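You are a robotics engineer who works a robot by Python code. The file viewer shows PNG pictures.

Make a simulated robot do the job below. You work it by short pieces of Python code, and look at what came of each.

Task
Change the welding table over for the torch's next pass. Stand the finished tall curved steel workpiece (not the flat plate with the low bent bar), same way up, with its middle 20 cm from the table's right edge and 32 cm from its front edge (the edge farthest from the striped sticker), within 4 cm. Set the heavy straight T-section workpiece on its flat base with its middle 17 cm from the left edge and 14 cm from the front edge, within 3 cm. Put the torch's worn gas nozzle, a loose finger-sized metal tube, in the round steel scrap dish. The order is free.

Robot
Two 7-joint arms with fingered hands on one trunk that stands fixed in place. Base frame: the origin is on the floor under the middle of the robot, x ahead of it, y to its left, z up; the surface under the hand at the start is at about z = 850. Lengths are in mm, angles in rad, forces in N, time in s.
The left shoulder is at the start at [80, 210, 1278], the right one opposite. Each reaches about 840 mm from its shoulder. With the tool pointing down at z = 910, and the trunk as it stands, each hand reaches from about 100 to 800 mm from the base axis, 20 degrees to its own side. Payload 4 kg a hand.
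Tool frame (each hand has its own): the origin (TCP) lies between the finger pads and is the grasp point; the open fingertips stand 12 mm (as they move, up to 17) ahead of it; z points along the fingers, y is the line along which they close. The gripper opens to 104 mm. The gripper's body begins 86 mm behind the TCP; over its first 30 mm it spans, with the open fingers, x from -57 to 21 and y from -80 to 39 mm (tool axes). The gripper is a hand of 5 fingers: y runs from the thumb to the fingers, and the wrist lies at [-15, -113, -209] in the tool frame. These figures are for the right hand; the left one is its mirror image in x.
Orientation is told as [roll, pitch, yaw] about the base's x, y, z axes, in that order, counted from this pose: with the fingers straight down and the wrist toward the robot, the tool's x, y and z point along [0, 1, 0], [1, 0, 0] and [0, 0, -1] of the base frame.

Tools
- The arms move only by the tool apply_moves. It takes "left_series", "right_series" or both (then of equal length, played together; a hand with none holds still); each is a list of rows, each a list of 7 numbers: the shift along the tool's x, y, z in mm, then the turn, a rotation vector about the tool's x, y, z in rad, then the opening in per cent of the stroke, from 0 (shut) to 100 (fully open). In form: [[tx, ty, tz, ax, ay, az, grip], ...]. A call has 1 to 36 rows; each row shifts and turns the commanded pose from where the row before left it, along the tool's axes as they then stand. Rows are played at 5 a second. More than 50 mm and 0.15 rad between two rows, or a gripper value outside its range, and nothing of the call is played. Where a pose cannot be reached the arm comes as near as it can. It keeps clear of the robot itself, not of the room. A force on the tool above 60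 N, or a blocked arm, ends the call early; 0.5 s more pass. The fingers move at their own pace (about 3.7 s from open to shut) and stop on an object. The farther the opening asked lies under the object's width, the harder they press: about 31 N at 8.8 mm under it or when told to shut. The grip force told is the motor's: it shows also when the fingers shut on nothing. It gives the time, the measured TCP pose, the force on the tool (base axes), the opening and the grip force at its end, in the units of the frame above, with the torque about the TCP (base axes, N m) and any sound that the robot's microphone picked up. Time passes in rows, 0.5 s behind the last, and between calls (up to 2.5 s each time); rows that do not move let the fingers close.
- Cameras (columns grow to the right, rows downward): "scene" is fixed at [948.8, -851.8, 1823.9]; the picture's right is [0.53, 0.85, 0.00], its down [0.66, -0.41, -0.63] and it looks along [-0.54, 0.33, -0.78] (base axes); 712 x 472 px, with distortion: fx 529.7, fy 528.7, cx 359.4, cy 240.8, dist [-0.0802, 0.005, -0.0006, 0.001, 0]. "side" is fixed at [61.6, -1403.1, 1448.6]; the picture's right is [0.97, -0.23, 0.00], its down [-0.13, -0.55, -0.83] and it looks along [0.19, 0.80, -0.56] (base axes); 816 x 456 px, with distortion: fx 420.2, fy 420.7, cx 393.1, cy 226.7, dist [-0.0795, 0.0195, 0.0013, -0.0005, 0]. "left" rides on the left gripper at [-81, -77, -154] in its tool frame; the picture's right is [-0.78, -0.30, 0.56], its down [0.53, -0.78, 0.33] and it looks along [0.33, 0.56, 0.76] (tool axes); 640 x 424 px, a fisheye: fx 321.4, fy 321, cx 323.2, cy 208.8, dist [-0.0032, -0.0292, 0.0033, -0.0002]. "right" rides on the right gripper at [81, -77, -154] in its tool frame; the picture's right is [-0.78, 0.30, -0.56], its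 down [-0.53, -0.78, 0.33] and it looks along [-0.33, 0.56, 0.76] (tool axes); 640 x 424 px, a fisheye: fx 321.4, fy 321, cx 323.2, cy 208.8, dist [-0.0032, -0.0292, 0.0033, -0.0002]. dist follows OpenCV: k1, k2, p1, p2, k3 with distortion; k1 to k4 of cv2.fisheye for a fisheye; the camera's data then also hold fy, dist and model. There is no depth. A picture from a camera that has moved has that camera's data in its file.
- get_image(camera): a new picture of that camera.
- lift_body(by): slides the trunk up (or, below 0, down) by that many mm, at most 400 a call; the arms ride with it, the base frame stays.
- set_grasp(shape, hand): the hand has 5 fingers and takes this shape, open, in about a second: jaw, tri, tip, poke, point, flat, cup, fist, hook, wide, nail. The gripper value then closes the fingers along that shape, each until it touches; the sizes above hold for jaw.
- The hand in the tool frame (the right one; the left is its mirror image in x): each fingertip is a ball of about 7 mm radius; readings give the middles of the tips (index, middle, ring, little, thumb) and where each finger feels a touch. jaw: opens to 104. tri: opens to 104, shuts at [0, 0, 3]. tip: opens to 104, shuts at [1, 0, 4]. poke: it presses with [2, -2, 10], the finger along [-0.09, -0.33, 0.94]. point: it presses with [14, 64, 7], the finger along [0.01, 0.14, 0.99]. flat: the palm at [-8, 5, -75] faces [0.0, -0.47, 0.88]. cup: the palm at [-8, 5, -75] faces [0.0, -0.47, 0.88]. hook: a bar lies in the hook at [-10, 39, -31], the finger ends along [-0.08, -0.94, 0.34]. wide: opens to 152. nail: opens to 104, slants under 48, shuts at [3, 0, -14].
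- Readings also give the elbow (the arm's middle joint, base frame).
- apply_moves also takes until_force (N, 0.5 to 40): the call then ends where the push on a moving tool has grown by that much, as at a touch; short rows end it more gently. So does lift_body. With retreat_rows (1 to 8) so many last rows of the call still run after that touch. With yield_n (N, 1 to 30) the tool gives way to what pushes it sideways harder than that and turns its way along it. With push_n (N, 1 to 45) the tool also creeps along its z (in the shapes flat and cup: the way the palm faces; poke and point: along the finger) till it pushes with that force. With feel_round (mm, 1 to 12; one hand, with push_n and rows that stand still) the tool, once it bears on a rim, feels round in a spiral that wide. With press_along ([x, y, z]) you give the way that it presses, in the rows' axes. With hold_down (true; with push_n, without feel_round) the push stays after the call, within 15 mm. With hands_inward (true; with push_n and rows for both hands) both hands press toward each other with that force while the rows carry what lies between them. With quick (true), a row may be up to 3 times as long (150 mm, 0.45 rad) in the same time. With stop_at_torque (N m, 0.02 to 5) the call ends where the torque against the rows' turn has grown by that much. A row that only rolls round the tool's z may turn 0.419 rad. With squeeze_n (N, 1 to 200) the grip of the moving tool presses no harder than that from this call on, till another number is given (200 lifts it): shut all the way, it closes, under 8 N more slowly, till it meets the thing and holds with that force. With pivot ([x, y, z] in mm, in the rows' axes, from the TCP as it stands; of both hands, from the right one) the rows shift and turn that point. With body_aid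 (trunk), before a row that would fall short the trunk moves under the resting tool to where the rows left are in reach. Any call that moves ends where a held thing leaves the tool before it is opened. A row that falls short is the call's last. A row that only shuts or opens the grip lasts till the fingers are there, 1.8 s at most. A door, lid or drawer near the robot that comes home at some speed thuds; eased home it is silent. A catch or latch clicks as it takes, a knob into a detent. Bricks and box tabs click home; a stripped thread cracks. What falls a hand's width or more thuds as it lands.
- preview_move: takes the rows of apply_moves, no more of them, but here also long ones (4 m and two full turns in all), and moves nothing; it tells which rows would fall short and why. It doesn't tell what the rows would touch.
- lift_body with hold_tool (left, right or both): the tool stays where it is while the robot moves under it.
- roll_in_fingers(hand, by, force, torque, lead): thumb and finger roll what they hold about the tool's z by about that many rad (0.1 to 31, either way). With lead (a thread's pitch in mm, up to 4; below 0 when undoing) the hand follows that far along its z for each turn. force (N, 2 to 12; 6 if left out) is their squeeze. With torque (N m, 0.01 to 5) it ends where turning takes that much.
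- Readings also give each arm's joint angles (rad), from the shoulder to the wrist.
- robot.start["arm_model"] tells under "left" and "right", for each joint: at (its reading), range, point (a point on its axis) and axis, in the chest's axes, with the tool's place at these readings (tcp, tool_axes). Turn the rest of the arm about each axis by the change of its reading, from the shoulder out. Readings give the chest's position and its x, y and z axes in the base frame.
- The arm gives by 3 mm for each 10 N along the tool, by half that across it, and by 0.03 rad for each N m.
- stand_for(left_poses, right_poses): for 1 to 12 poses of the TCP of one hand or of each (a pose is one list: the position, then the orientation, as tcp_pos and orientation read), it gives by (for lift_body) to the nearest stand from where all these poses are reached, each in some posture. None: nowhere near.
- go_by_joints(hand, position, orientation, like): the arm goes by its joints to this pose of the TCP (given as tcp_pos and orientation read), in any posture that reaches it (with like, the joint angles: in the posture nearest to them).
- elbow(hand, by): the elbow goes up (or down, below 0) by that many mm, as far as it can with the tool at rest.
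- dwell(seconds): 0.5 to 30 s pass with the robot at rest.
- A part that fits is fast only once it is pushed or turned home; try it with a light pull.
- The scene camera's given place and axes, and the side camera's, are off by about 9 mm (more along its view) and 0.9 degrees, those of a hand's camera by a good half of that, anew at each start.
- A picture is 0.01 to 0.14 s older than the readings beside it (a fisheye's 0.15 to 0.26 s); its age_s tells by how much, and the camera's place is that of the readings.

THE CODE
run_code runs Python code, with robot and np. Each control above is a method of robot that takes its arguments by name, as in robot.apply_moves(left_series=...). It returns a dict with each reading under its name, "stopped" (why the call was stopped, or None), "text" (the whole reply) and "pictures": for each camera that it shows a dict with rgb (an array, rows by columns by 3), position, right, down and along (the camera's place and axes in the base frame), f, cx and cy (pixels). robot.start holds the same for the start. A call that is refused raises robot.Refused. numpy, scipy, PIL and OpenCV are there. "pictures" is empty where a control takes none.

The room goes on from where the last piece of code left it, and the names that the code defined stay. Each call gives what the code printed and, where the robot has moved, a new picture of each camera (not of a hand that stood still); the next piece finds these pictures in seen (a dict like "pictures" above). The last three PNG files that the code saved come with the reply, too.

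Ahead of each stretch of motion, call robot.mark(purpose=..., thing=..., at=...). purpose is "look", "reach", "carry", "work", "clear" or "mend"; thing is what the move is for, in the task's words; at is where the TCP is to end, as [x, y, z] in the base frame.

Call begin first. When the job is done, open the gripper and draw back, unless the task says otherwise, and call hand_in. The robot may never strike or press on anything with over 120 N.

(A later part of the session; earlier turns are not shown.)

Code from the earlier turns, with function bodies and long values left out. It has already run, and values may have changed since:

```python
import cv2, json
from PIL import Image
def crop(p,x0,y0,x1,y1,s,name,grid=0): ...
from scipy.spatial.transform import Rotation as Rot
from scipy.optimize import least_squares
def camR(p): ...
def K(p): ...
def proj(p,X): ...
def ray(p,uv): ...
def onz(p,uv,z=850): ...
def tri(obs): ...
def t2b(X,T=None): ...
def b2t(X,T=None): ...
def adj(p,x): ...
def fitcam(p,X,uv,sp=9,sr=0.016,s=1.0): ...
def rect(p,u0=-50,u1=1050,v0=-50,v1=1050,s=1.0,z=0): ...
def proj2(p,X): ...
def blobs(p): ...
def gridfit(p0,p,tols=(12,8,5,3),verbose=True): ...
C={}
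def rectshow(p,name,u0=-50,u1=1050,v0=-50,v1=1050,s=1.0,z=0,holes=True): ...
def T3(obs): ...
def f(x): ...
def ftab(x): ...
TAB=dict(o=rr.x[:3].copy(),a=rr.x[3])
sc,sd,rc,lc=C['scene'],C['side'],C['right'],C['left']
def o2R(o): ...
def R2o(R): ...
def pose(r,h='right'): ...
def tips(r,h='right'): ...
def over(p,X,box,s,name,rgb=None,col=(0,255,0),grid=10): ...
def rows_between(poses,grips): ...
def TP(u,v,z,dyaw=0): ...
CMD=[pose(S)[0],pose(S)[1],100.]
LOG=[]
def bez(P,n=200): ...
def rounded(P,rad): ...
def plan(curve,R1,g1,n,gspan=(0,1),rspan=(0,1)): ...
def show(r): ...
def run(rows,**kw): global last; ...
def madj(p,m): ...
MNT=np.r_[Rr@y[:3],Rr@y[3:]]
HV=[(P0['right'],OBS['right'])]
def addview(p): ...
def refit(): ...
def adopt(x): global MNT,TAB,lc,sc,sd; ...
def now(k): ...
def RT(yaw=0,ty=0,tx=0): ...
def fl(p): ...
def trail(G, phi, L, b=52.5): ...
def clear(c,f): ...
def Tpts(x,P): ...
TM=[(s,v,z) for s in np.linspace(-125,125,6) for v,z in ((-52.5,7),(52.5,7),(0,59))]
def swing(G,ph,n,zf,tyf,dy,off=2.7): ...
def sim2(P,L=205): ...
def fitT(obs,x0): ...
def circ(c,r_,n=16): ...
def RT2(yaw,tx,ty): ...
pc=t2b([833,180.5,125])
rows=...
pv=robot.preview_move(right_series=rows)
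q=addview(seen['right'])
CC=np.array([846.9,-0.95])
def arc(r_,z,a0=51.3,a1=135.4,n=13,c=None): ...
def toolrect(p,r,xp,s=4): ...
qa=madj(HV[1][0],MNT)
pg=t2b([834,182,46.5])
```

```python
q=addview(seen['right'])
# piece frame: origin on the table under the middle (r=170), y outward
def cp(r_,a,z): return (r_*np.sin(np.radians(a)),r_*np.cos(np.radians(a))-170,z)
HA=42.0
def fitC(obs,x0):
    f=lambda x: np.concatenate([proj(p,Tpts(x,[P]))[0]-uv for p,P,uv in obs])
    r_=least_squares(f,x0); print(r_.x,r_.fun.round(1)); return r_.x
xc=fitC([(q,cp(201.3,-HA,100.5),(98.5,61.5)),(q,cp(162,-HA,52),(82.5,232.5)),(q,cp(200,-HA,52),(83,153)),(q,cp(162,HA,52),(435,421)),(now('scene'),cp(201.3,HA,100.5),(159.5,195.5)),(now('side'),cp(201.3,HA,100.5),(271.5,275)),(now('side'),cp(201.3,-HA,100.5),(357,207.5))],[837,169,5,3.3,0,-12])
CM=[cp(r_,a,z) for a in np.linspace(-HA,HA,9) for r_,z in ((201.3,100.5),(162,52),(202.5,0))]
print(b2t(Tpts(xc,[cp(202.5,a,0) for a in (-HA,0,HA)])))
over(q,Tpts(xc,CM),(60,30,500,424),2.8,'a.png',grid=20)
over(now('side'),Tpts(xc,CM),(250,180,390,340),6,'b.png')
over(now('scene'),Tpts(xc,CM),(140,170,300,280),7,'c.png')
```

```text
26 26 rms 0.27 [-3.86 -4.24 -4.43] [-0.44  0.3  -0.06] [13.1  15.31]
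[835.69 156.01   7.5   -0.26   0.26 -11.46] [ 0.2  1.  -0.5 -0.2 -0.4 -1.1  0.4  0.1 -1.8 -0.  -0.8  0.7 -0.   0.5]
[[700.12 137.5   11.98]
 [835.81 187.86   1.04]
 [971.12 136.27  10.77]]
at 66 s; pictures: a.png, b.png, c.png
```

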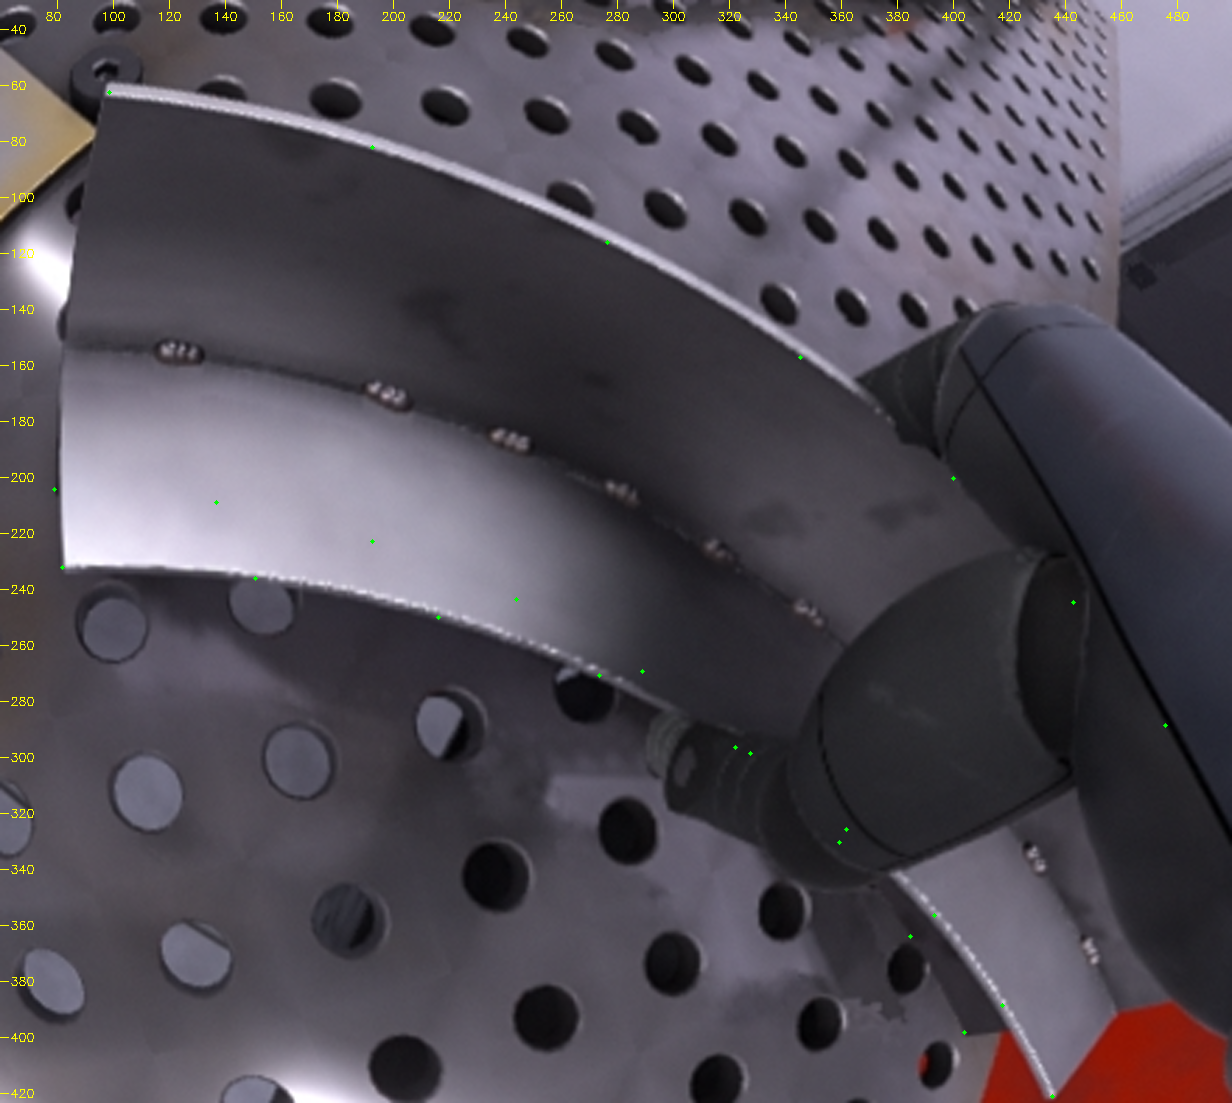

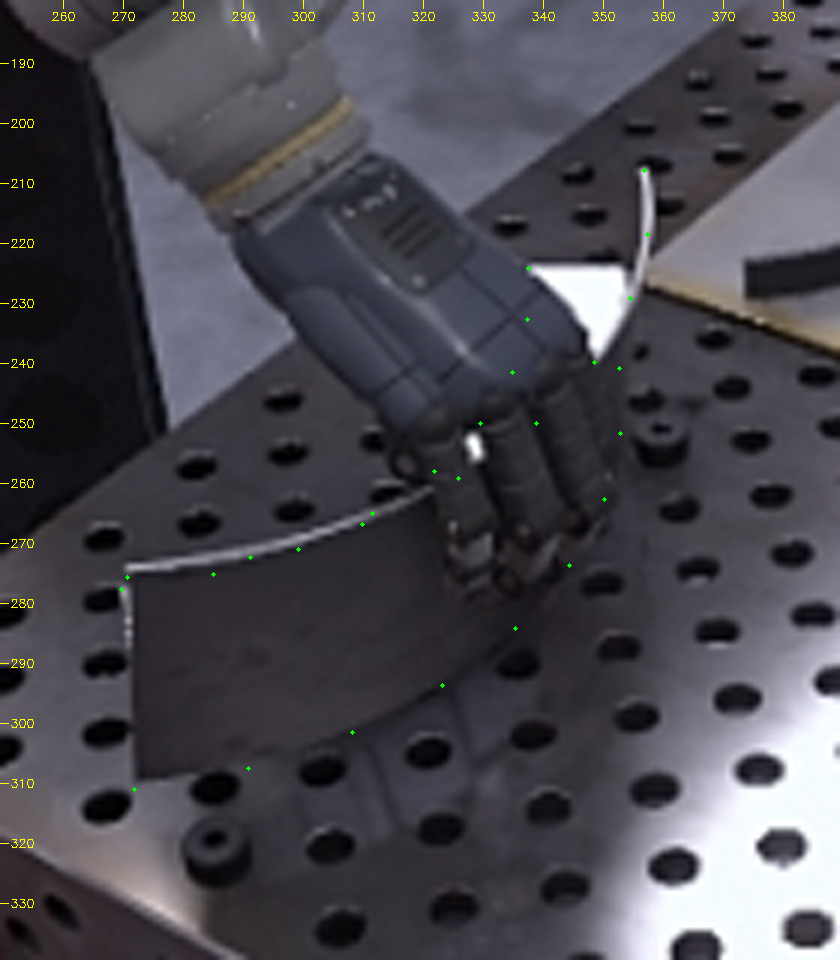

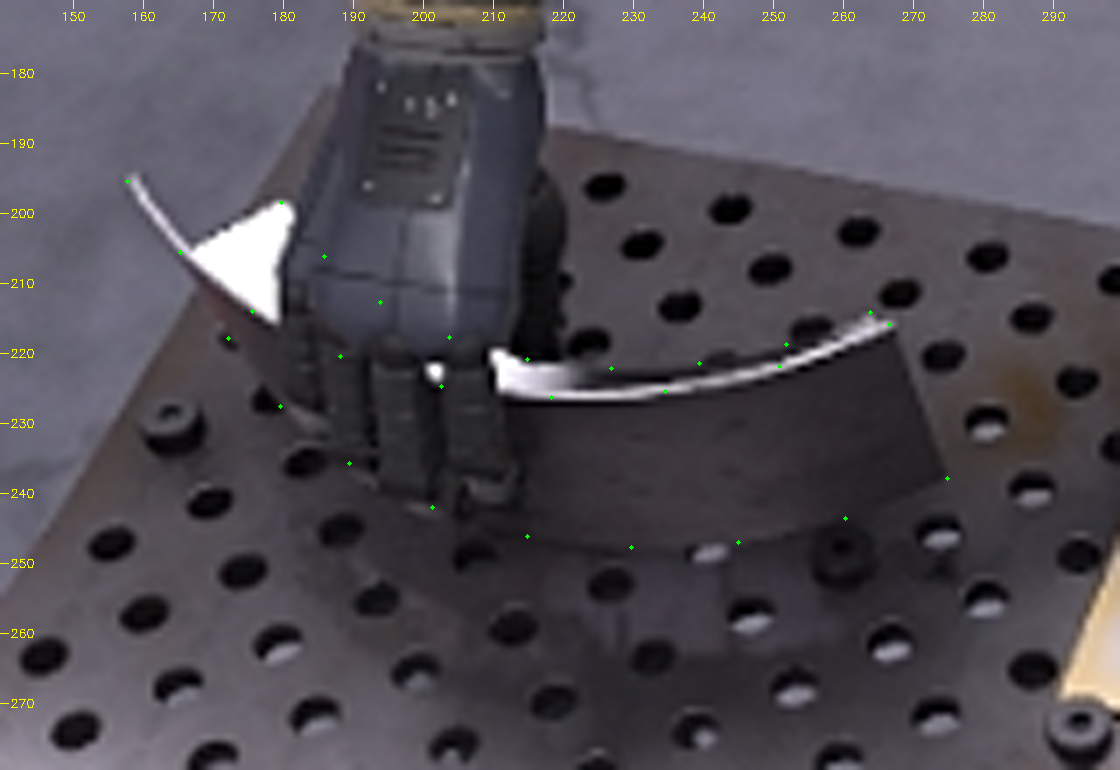

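```python
def handfor(xnow,xdes):
    Rt=Rot.from_euler('z',TAB['a']).as_matrix()
    Ra=Rt@Rot.from_euler('ZYX',np.radians(xnow[3:6])).as_matrix(); Rb=Rt@Rot.from_euler('ZYX',np.radians(xdes[3:6])).as_matrix()
    D=Rb@Ra.T
    return t2b(xdes[:3])+D@(CMD[0]-t2b(xnow[:3])),D@CMD[1]
p1,R1=handfor(xc,np.array([835,168,36,0,0,0.])); p2,R2=handfor(xc,np.array([800,320,0,0,0,0.]))
rows=plan(bez([CMD[0],p1]),R1,0,8,rspan=(0.15,1))
pv=robot.preview_move(right_series=rows+rows_between([(p1,R1),(p2+[0,0,36],R2),(p2,R2)],[0,0])); print(pv['text'])
if pv['text'].startswith('every row is in reach'):
    robot.mark(purpose='carry',thing='tall curved steel workpiece',at=fl(p2))
    r=run(rows)
```

```text
max step 6.1 0.044
every row is in reach
right fingertips at the last pose, as now bent (base frame): [[259.0, -811.0, 893.0], [248.0, -824.0, 894.0], [236.0, -834.0, 896.0], [224.0, -843.0, 908.0], [226.0, -788.0, 886.0]]
time: 68.2
right_tcp_pos: [109.3, -718.1, 928.8]
right_orientation: [-0.013, -0.195, -0.726]
right_wrist_force: [0.1, 0.3, -7.6]
right_torque: [-0.02, -0.05, -0.02]
right_gripper_width: 27.7
right_grip_force: 31.3
right_shape: jaw
right_fingertips: [[6.7, 18.6, 3.6], [-10.0, 18.5, 2.7], [-26.4, 17.3, 0.6], [-43.0, 16.7, -12.8], [0.0, -21.3, 2.0]]
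right_touch: [[7.5, 14.8, 1.9], [-10.2, 14.7, 2.3], [-27.3, 13.2, -0.6], [-47.2, 18.3, -55.6], [-0.1, -22.9, -12.0]]
right_joint angles: [1.627, 0.572, 0.269, 1.288, 0.611, -1.457, -1.108]
right_elbow: [79.9, -353.7, 1015.2]
right joints allow a turn about the tool's z of: [3.84, -1.745]
chest position: [3.0, -4.4, 1277.0]
table tcp [831.11 185.16  78.49] cmd [833.02 185.71  79.38]
at 68 s; pictures: scene, right, side
```

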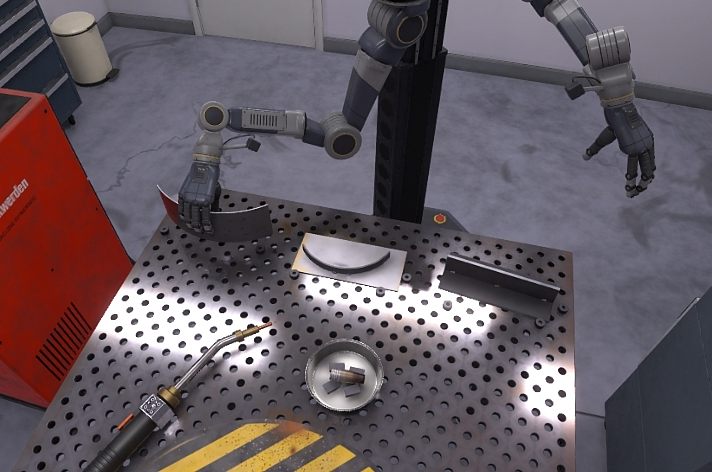

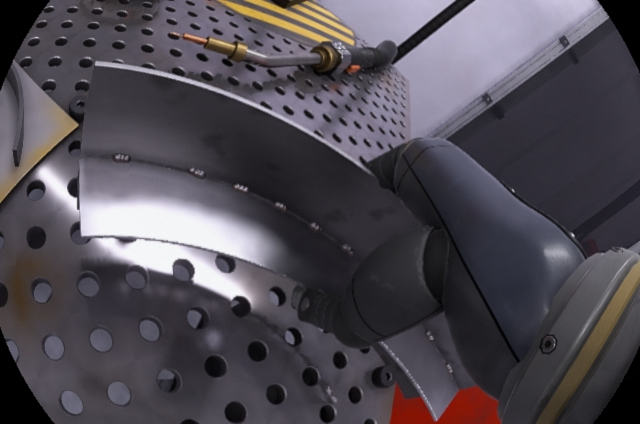

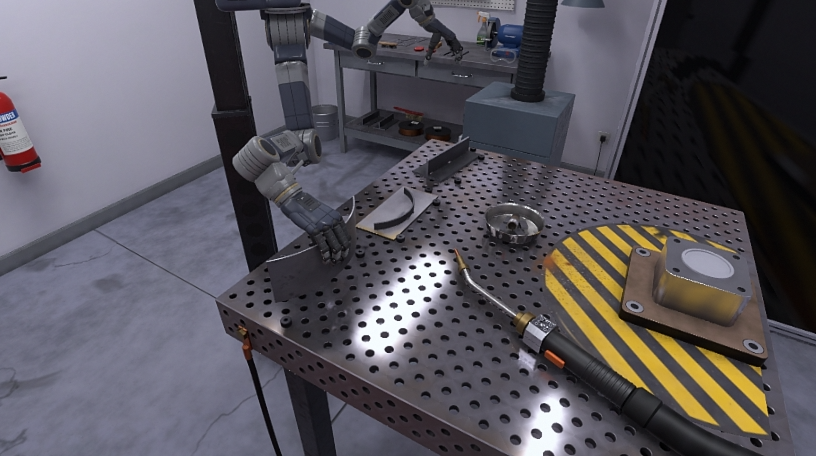

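```python
q=addview(seen['right'])
xc=fitC([(q,cp(201.3,-HA,100.5),(95.5,63.5)),(q,cp(162,-HA,52),(81,235.5)),(q,cp(200,-HA,52),(81,156)),(q,cp(162,HA,52),(436,419.5)),(now('scene'),cp(201.3,HA,100.5),(156,184)),(now('side'),cp(201.3,HA,100.5),(266,262)),(now('side'),cp(201.3,-HA,100.5),(353.5,195.5))],[835,168,35,0,0,0])
p2,R2=handfor(xc,np.array([800,320,0,0,0,0.])); print(b2t(p2),R2o(R2))
if np.abs(xc[4:6]).max()<2.5 and xc[2]>28:
    r=run(plan(bez([CMD[0],np.r_[p2[:2],CMD[0][2]+4],p2+[0,0,30],p2+[0,0,5]]),R2,0,14))
    r=run(plan(bez([CMD[0],p2+[0,0,-4]]),R2,0,5),until_force=5)
```

```text
12 12 rms 0.22 [-1.73 -4.78 -0.91] [-0.47  0.19 -0.23] [14.23 15.11]
[834.75 168.06  39.27   0.48   0.06  -0.54] [ 0.6  1.1 -0.1  0.3 -0.7 -1.4  0.2  0.1 -0.4  0.5  0.1 -0.9 -0.2 -0.2]
[798.37 337.28  40.27] [-0.02 -0.21 -0.73]
max step 18.6 0.001
time: 71.5
right_tcp_pos: [239.1, -802.0, 895.8]
right_orientation: [-0.013, -0.212, -0.733]
right_wrist_force: [-0.6, -0.1, -8.4]
right_torque: [-0.08, -0.02, 0.01]
right_gripper_width: 27.7
right_grip_force: 31.4
right_shape: jaw
right_fingertips: [[4.5, 19.7, 3.7], [-11.2, 18.8, 2.7], [-28.0, 16.4, -0.9], [-42.5, 17.4, -13.0], [2.2, -20.0, 1.5]]
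right_touch: [[8.6, 25.5, -55.1], [-9.5, 14.6, 2.4], [-26.6, 11.5, -1.1], -, [1.4, -22.7, -12.3]]
right_joint angles: [1.408, 0.78, 0.216, 0.831, 0.543, -1.049, -1.021]
right_elbow: [116.0, -403.4, 1050.5]
right joints allow a turn about the tool's z of: [2.269, -0.524]
chest position: [3.7, -4.8, 1277.3]
table tcp [798.64 336.26  45.49] cmd [798.37 337.28  45.27]
max step 2.7 0.0
time: 72.8
right_tcp_pos: [238.3, -800.6, 891.0]
right_orientation: [-0.012, -0.207, -0.735]
right_wrist_force: [-0.1, 0.5, -7.1]
right_torque: [0.01, -0.08, -0.06]
right_gripper_width: 27.9
right_grip_force: 30.9
right_shape: jaw
right_fingertips: [[4.7, 19.4, 2.3], [-11.0, 17.8, 2.5], [-28.0, 16.4, -0.9], [-42.5, 17.4, -13.0], [2.2, -20.0, 1.5]]
right_touch: [[8.6, 26.1, -56.4], [-10.4, 13.8, 2.6], [-26.7, 12.3, -0.9], -, [1.3, -23.6, -12.7]]
right_joint angles: [1.41, 0.78, 0.218, 0.817, 0.545, -1.04, -1.03]
right_elbow: [113.4, -405.3, 1051.6]
right joints allow a turn about the tool's z of: [2.094, -0.524]
chest position: [3.7, -4.7, 1277.2]
stopped in row 4 (right hand): the force on the tool changed by as much as was asked; the commanded pose now lies on the row's line, as far along as the tool got
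table tcp [798.21 334.71  40.69] cmd [798.21 334.71  40.69]
at 73 s; pictures: scene, right, side
```

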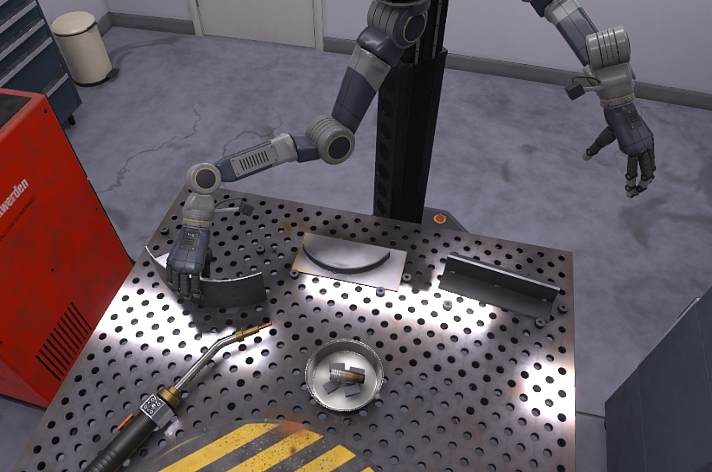

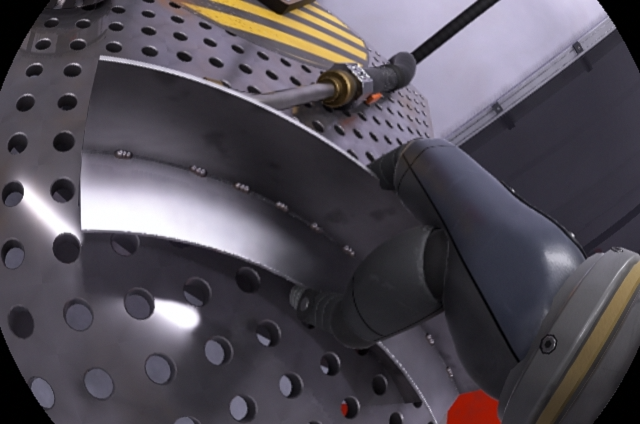

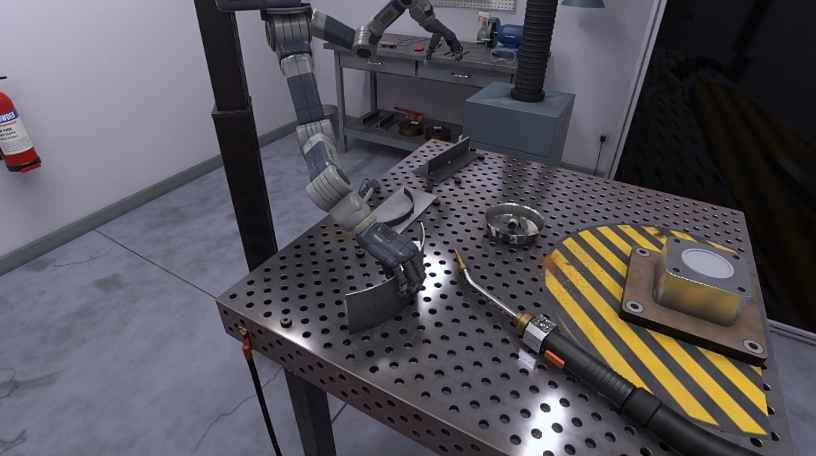

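```python
q=addview(seen['right'])
xc=fitC([(q,cp(201.3,-HA,100.5),(100,58)),(q,cp(162,-HA,52),(82,230)),(q,cp(200,-HA,52),(83,151)),(now('scene'),cp(201.3,HA,100.5),(146,247)),(now('scene'),cp(201.3,-HA,100.5),(261.5,272)),(now('side'),cp(201.3,HA,100.5),(346,294.5)),(now('side'),cp(201.3,-HA,100.5),(420.5,222.5))],[800,320,0,0,0,0])
if np.abs(xc[4:6]).max()<2.5 and abs(xc[2])<4:
    pe=t2b([785,300,200])
    robot.mark(purpose='clear',thing='tall curved steel workpiece',at=fl(pe))
    r=run([[0,0,0,0,0,0,72]])
    if r['right_gripper_width']>62:
        r=run(plan(rounded([CMD[0],CMD[0]+[0,0,125],pe],40),CMD[1],72,11))
```

```text
6 6 rms 0.07 [-2.15 -4.63 -4.9 ] [-0.21  0.08 -0.08] [13.49 15.11]
[800.36 317.44   0.03  -1.03  -0.25  -0.37] [-0.1  0.6 -0.4  0.1 -0.2 -0.8 -1.8 -0.9 -1.   0.5 -0.   0.4  0.7 -0.2]
time: 74.2
right_tcp_pos: [240.1, -799.8, 892.4]
right_orientation: [-0.016, -0.209, -0.732]
right_wrist_force: [-0.5, -0.3, -0.5]
right_mean force: [0.14, -0.32, -2.04]
right_torque: [0.04, 0.03, 0.04]
right_gripper_width: 73.5
right_grip_force: 0.0
right_shape: jaw
right_fingertips: [[6.2, 45.2, 4.5], [-11.4, 43.8, 4.1], [-28.3, 44.3, -0.1], [-41.5, 43.8, -12.9], [0.2, -45.6, 3.8]]
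right_joint angles: [1.41, 0.782, 0.216, 0.813, 0.545, -1.035, -1.031]
right_elbow: [113.5, -400.7, 1052.4]
right joints allow a turn about the tool's z of: [2.094, -0.524]
chest position: [3.9, -2.2, 1276.4]
table tcp [796.37 335.41  42.09] cmd [798.21 334.71  40.69]
max step 23.3 0.0
time: 76.9
right_tcp_pos: [224.6, -766.8, 1051.7]
right_orientation: [-0.014, -0.209, -0.732]
right_wrist_force: [-0.3, 0.2, -0.4]
right_torque: [-0.02, 0.0, 0.0]
right_gripper_width: 73.8
right_grip_force: 0.1
right_shape: jaw
right_fingertips: [[6.2, 45.2, 4.5], [-11.4, 43.8, 4.1], [-28.3, 44.3, -0.1], [-43.4, 45.6, -14.5], [0.2, -45.6, 3.8]]
right_joint angles: [1.412, 0.855, 0.195, 1.258, 0.454, -1.482, -0.75]
right_elbow: [118.5, -421.9, 1065.0]
right joints allow a turn about the tool's z of: [2.793, -1.222]
chest position: [3.9, -2.1, 1276.4]
table tcp [784.   301.12 201.39] cmd [785. 300. 200.]
at 77 s; pictures: scene, right, side
```

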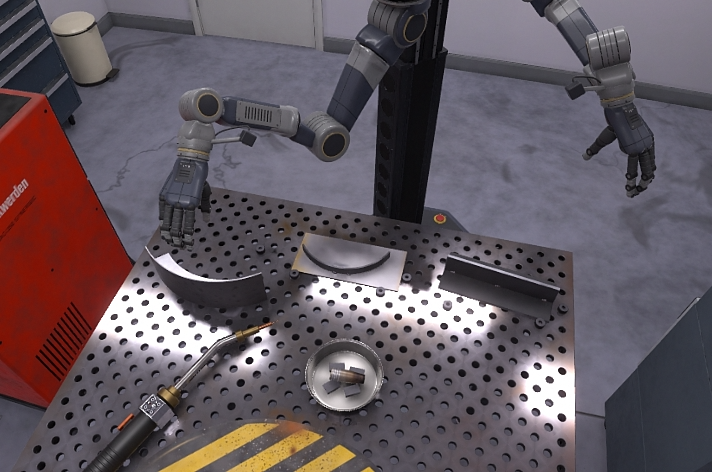

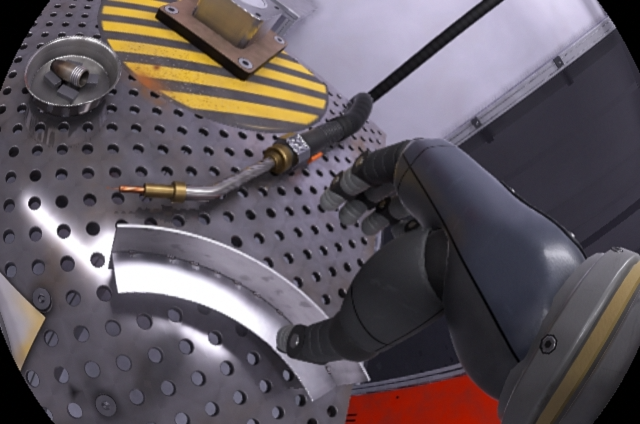

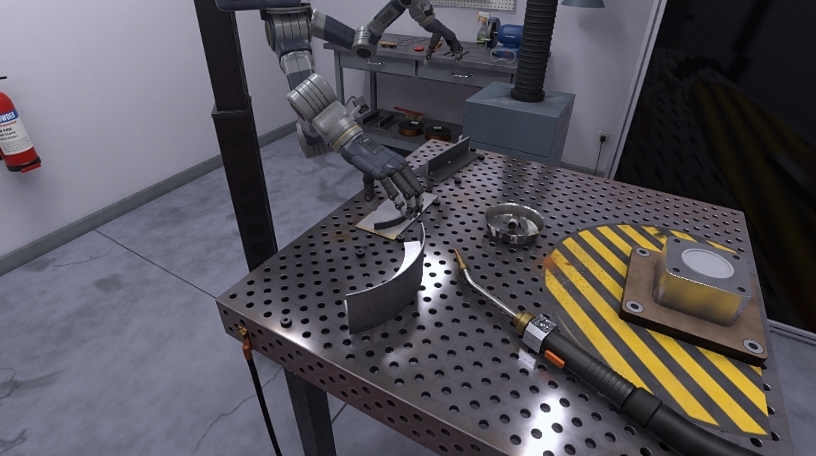

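```python
q=addview(seen['right'])
xc=fitC([(q,cp(201.3,-HA,100.5),(117,224.5)),(q,cp(162,-HA,52),(117,292)),(q,cp(162,HA,52),(312.5,400.5)),(q,cp(201.3,HA,100.5),(369.5,380)),(now('scene'),cp(201.3,HA,100.5),(145,246.5)),(now('scene'),cp(201.3,-HA,100.5),(261,272)),(now('side'),cp(201.3,HA,100.5),(346,294.5))],[800,320,0,0,0,0])
print('curved: from right',1000-xc[0],'from front',xc[1])
a=rectshow(now('scene'),None,-30,1030,-30,560,1.3,holes=False); b=rectshow(C['scene'],None,-30,1030,-30,560,1.3,holes=False)
for u,v,t in((800,320,40),(170,140,30)): cv2.circle(a,(int((u+30)*1.3),int((560-v)*1.3)),int(t*1.3),(0,255,0),1)
Image.fromarray(np.r_[b,a]).save('a.png')
over(now('scene'),Tpts(np.array([171,146,0,-8,0,0]),TM),(420,230,580,340),7,'b.png')
over(now('side'),Tpts(np.array([171,146,0,-8,0,0]),TM),(400,120,500,200),9,'c.png')
print([l for r_ in LOG for l in r_['text'].split('\n') if 'sound' in l.lower() or 'thud' in l.lower()])
```

```text
9 9 rms 0.11 [-3.36 -4.1  -3.8 ] [-0.57 -0.02 -0.06] [13.99 15.38]
[799.49 317.58   0.22  -1.13   0.09   0.22] [-0.4  0.1  0.1 -0.4  0.4  0.3 -0.5 -0.5 -0.3 -0.6 -0.3  0.  -0.4  0.4]
curved: from right 200.51485558665695 from front 317.58416861176954
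[]
at 77 s; pictures: a.png, b.png, c.png
```

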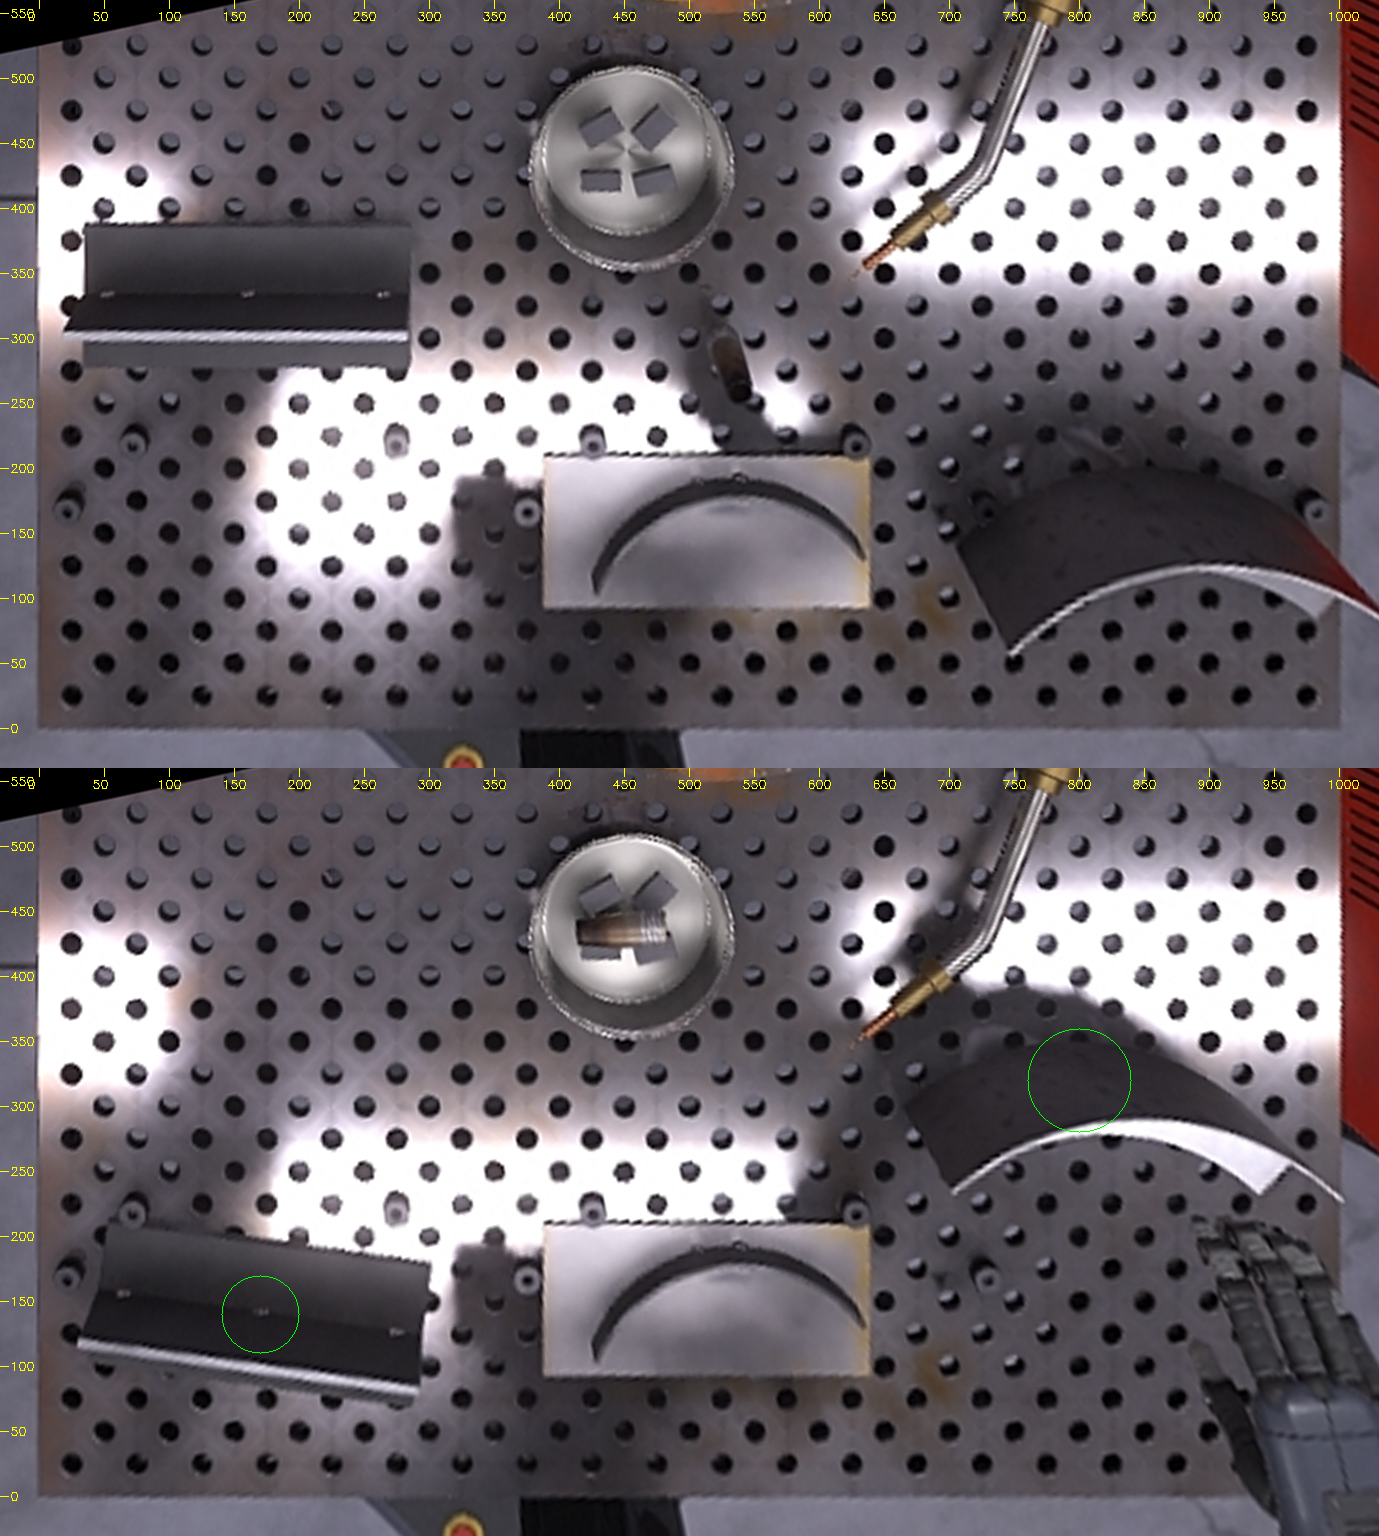

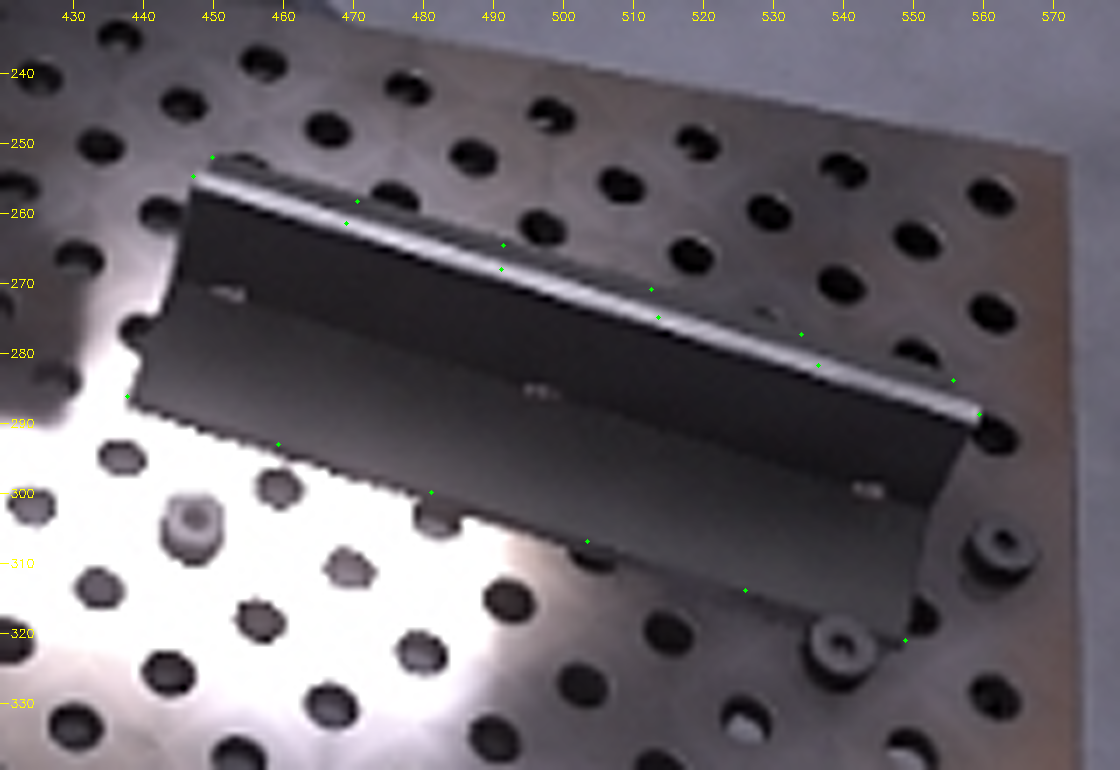

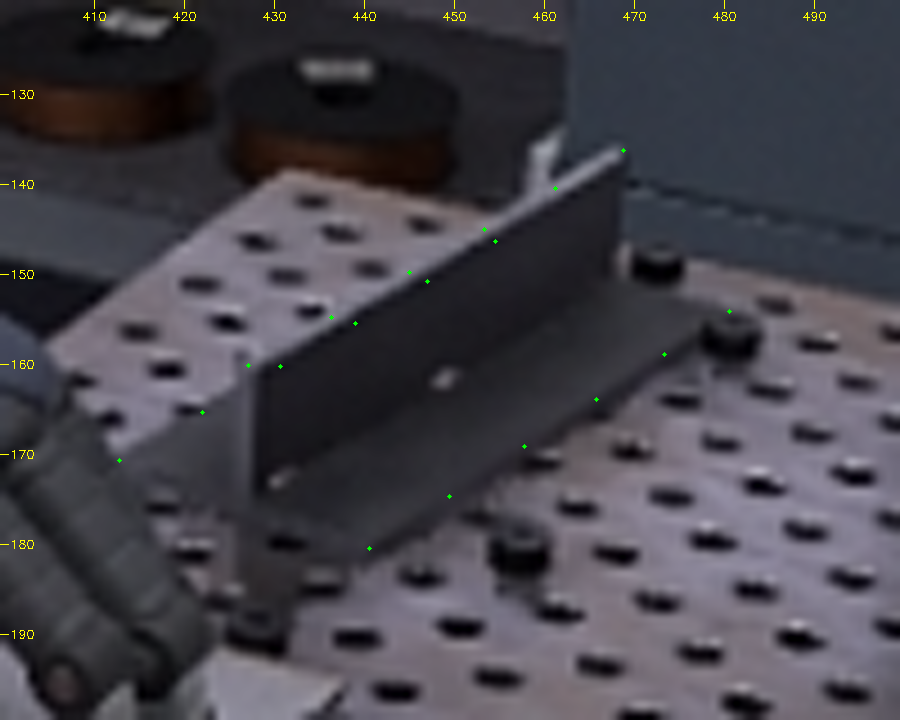

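Request:
hand_in()

```text
Handed in.
```

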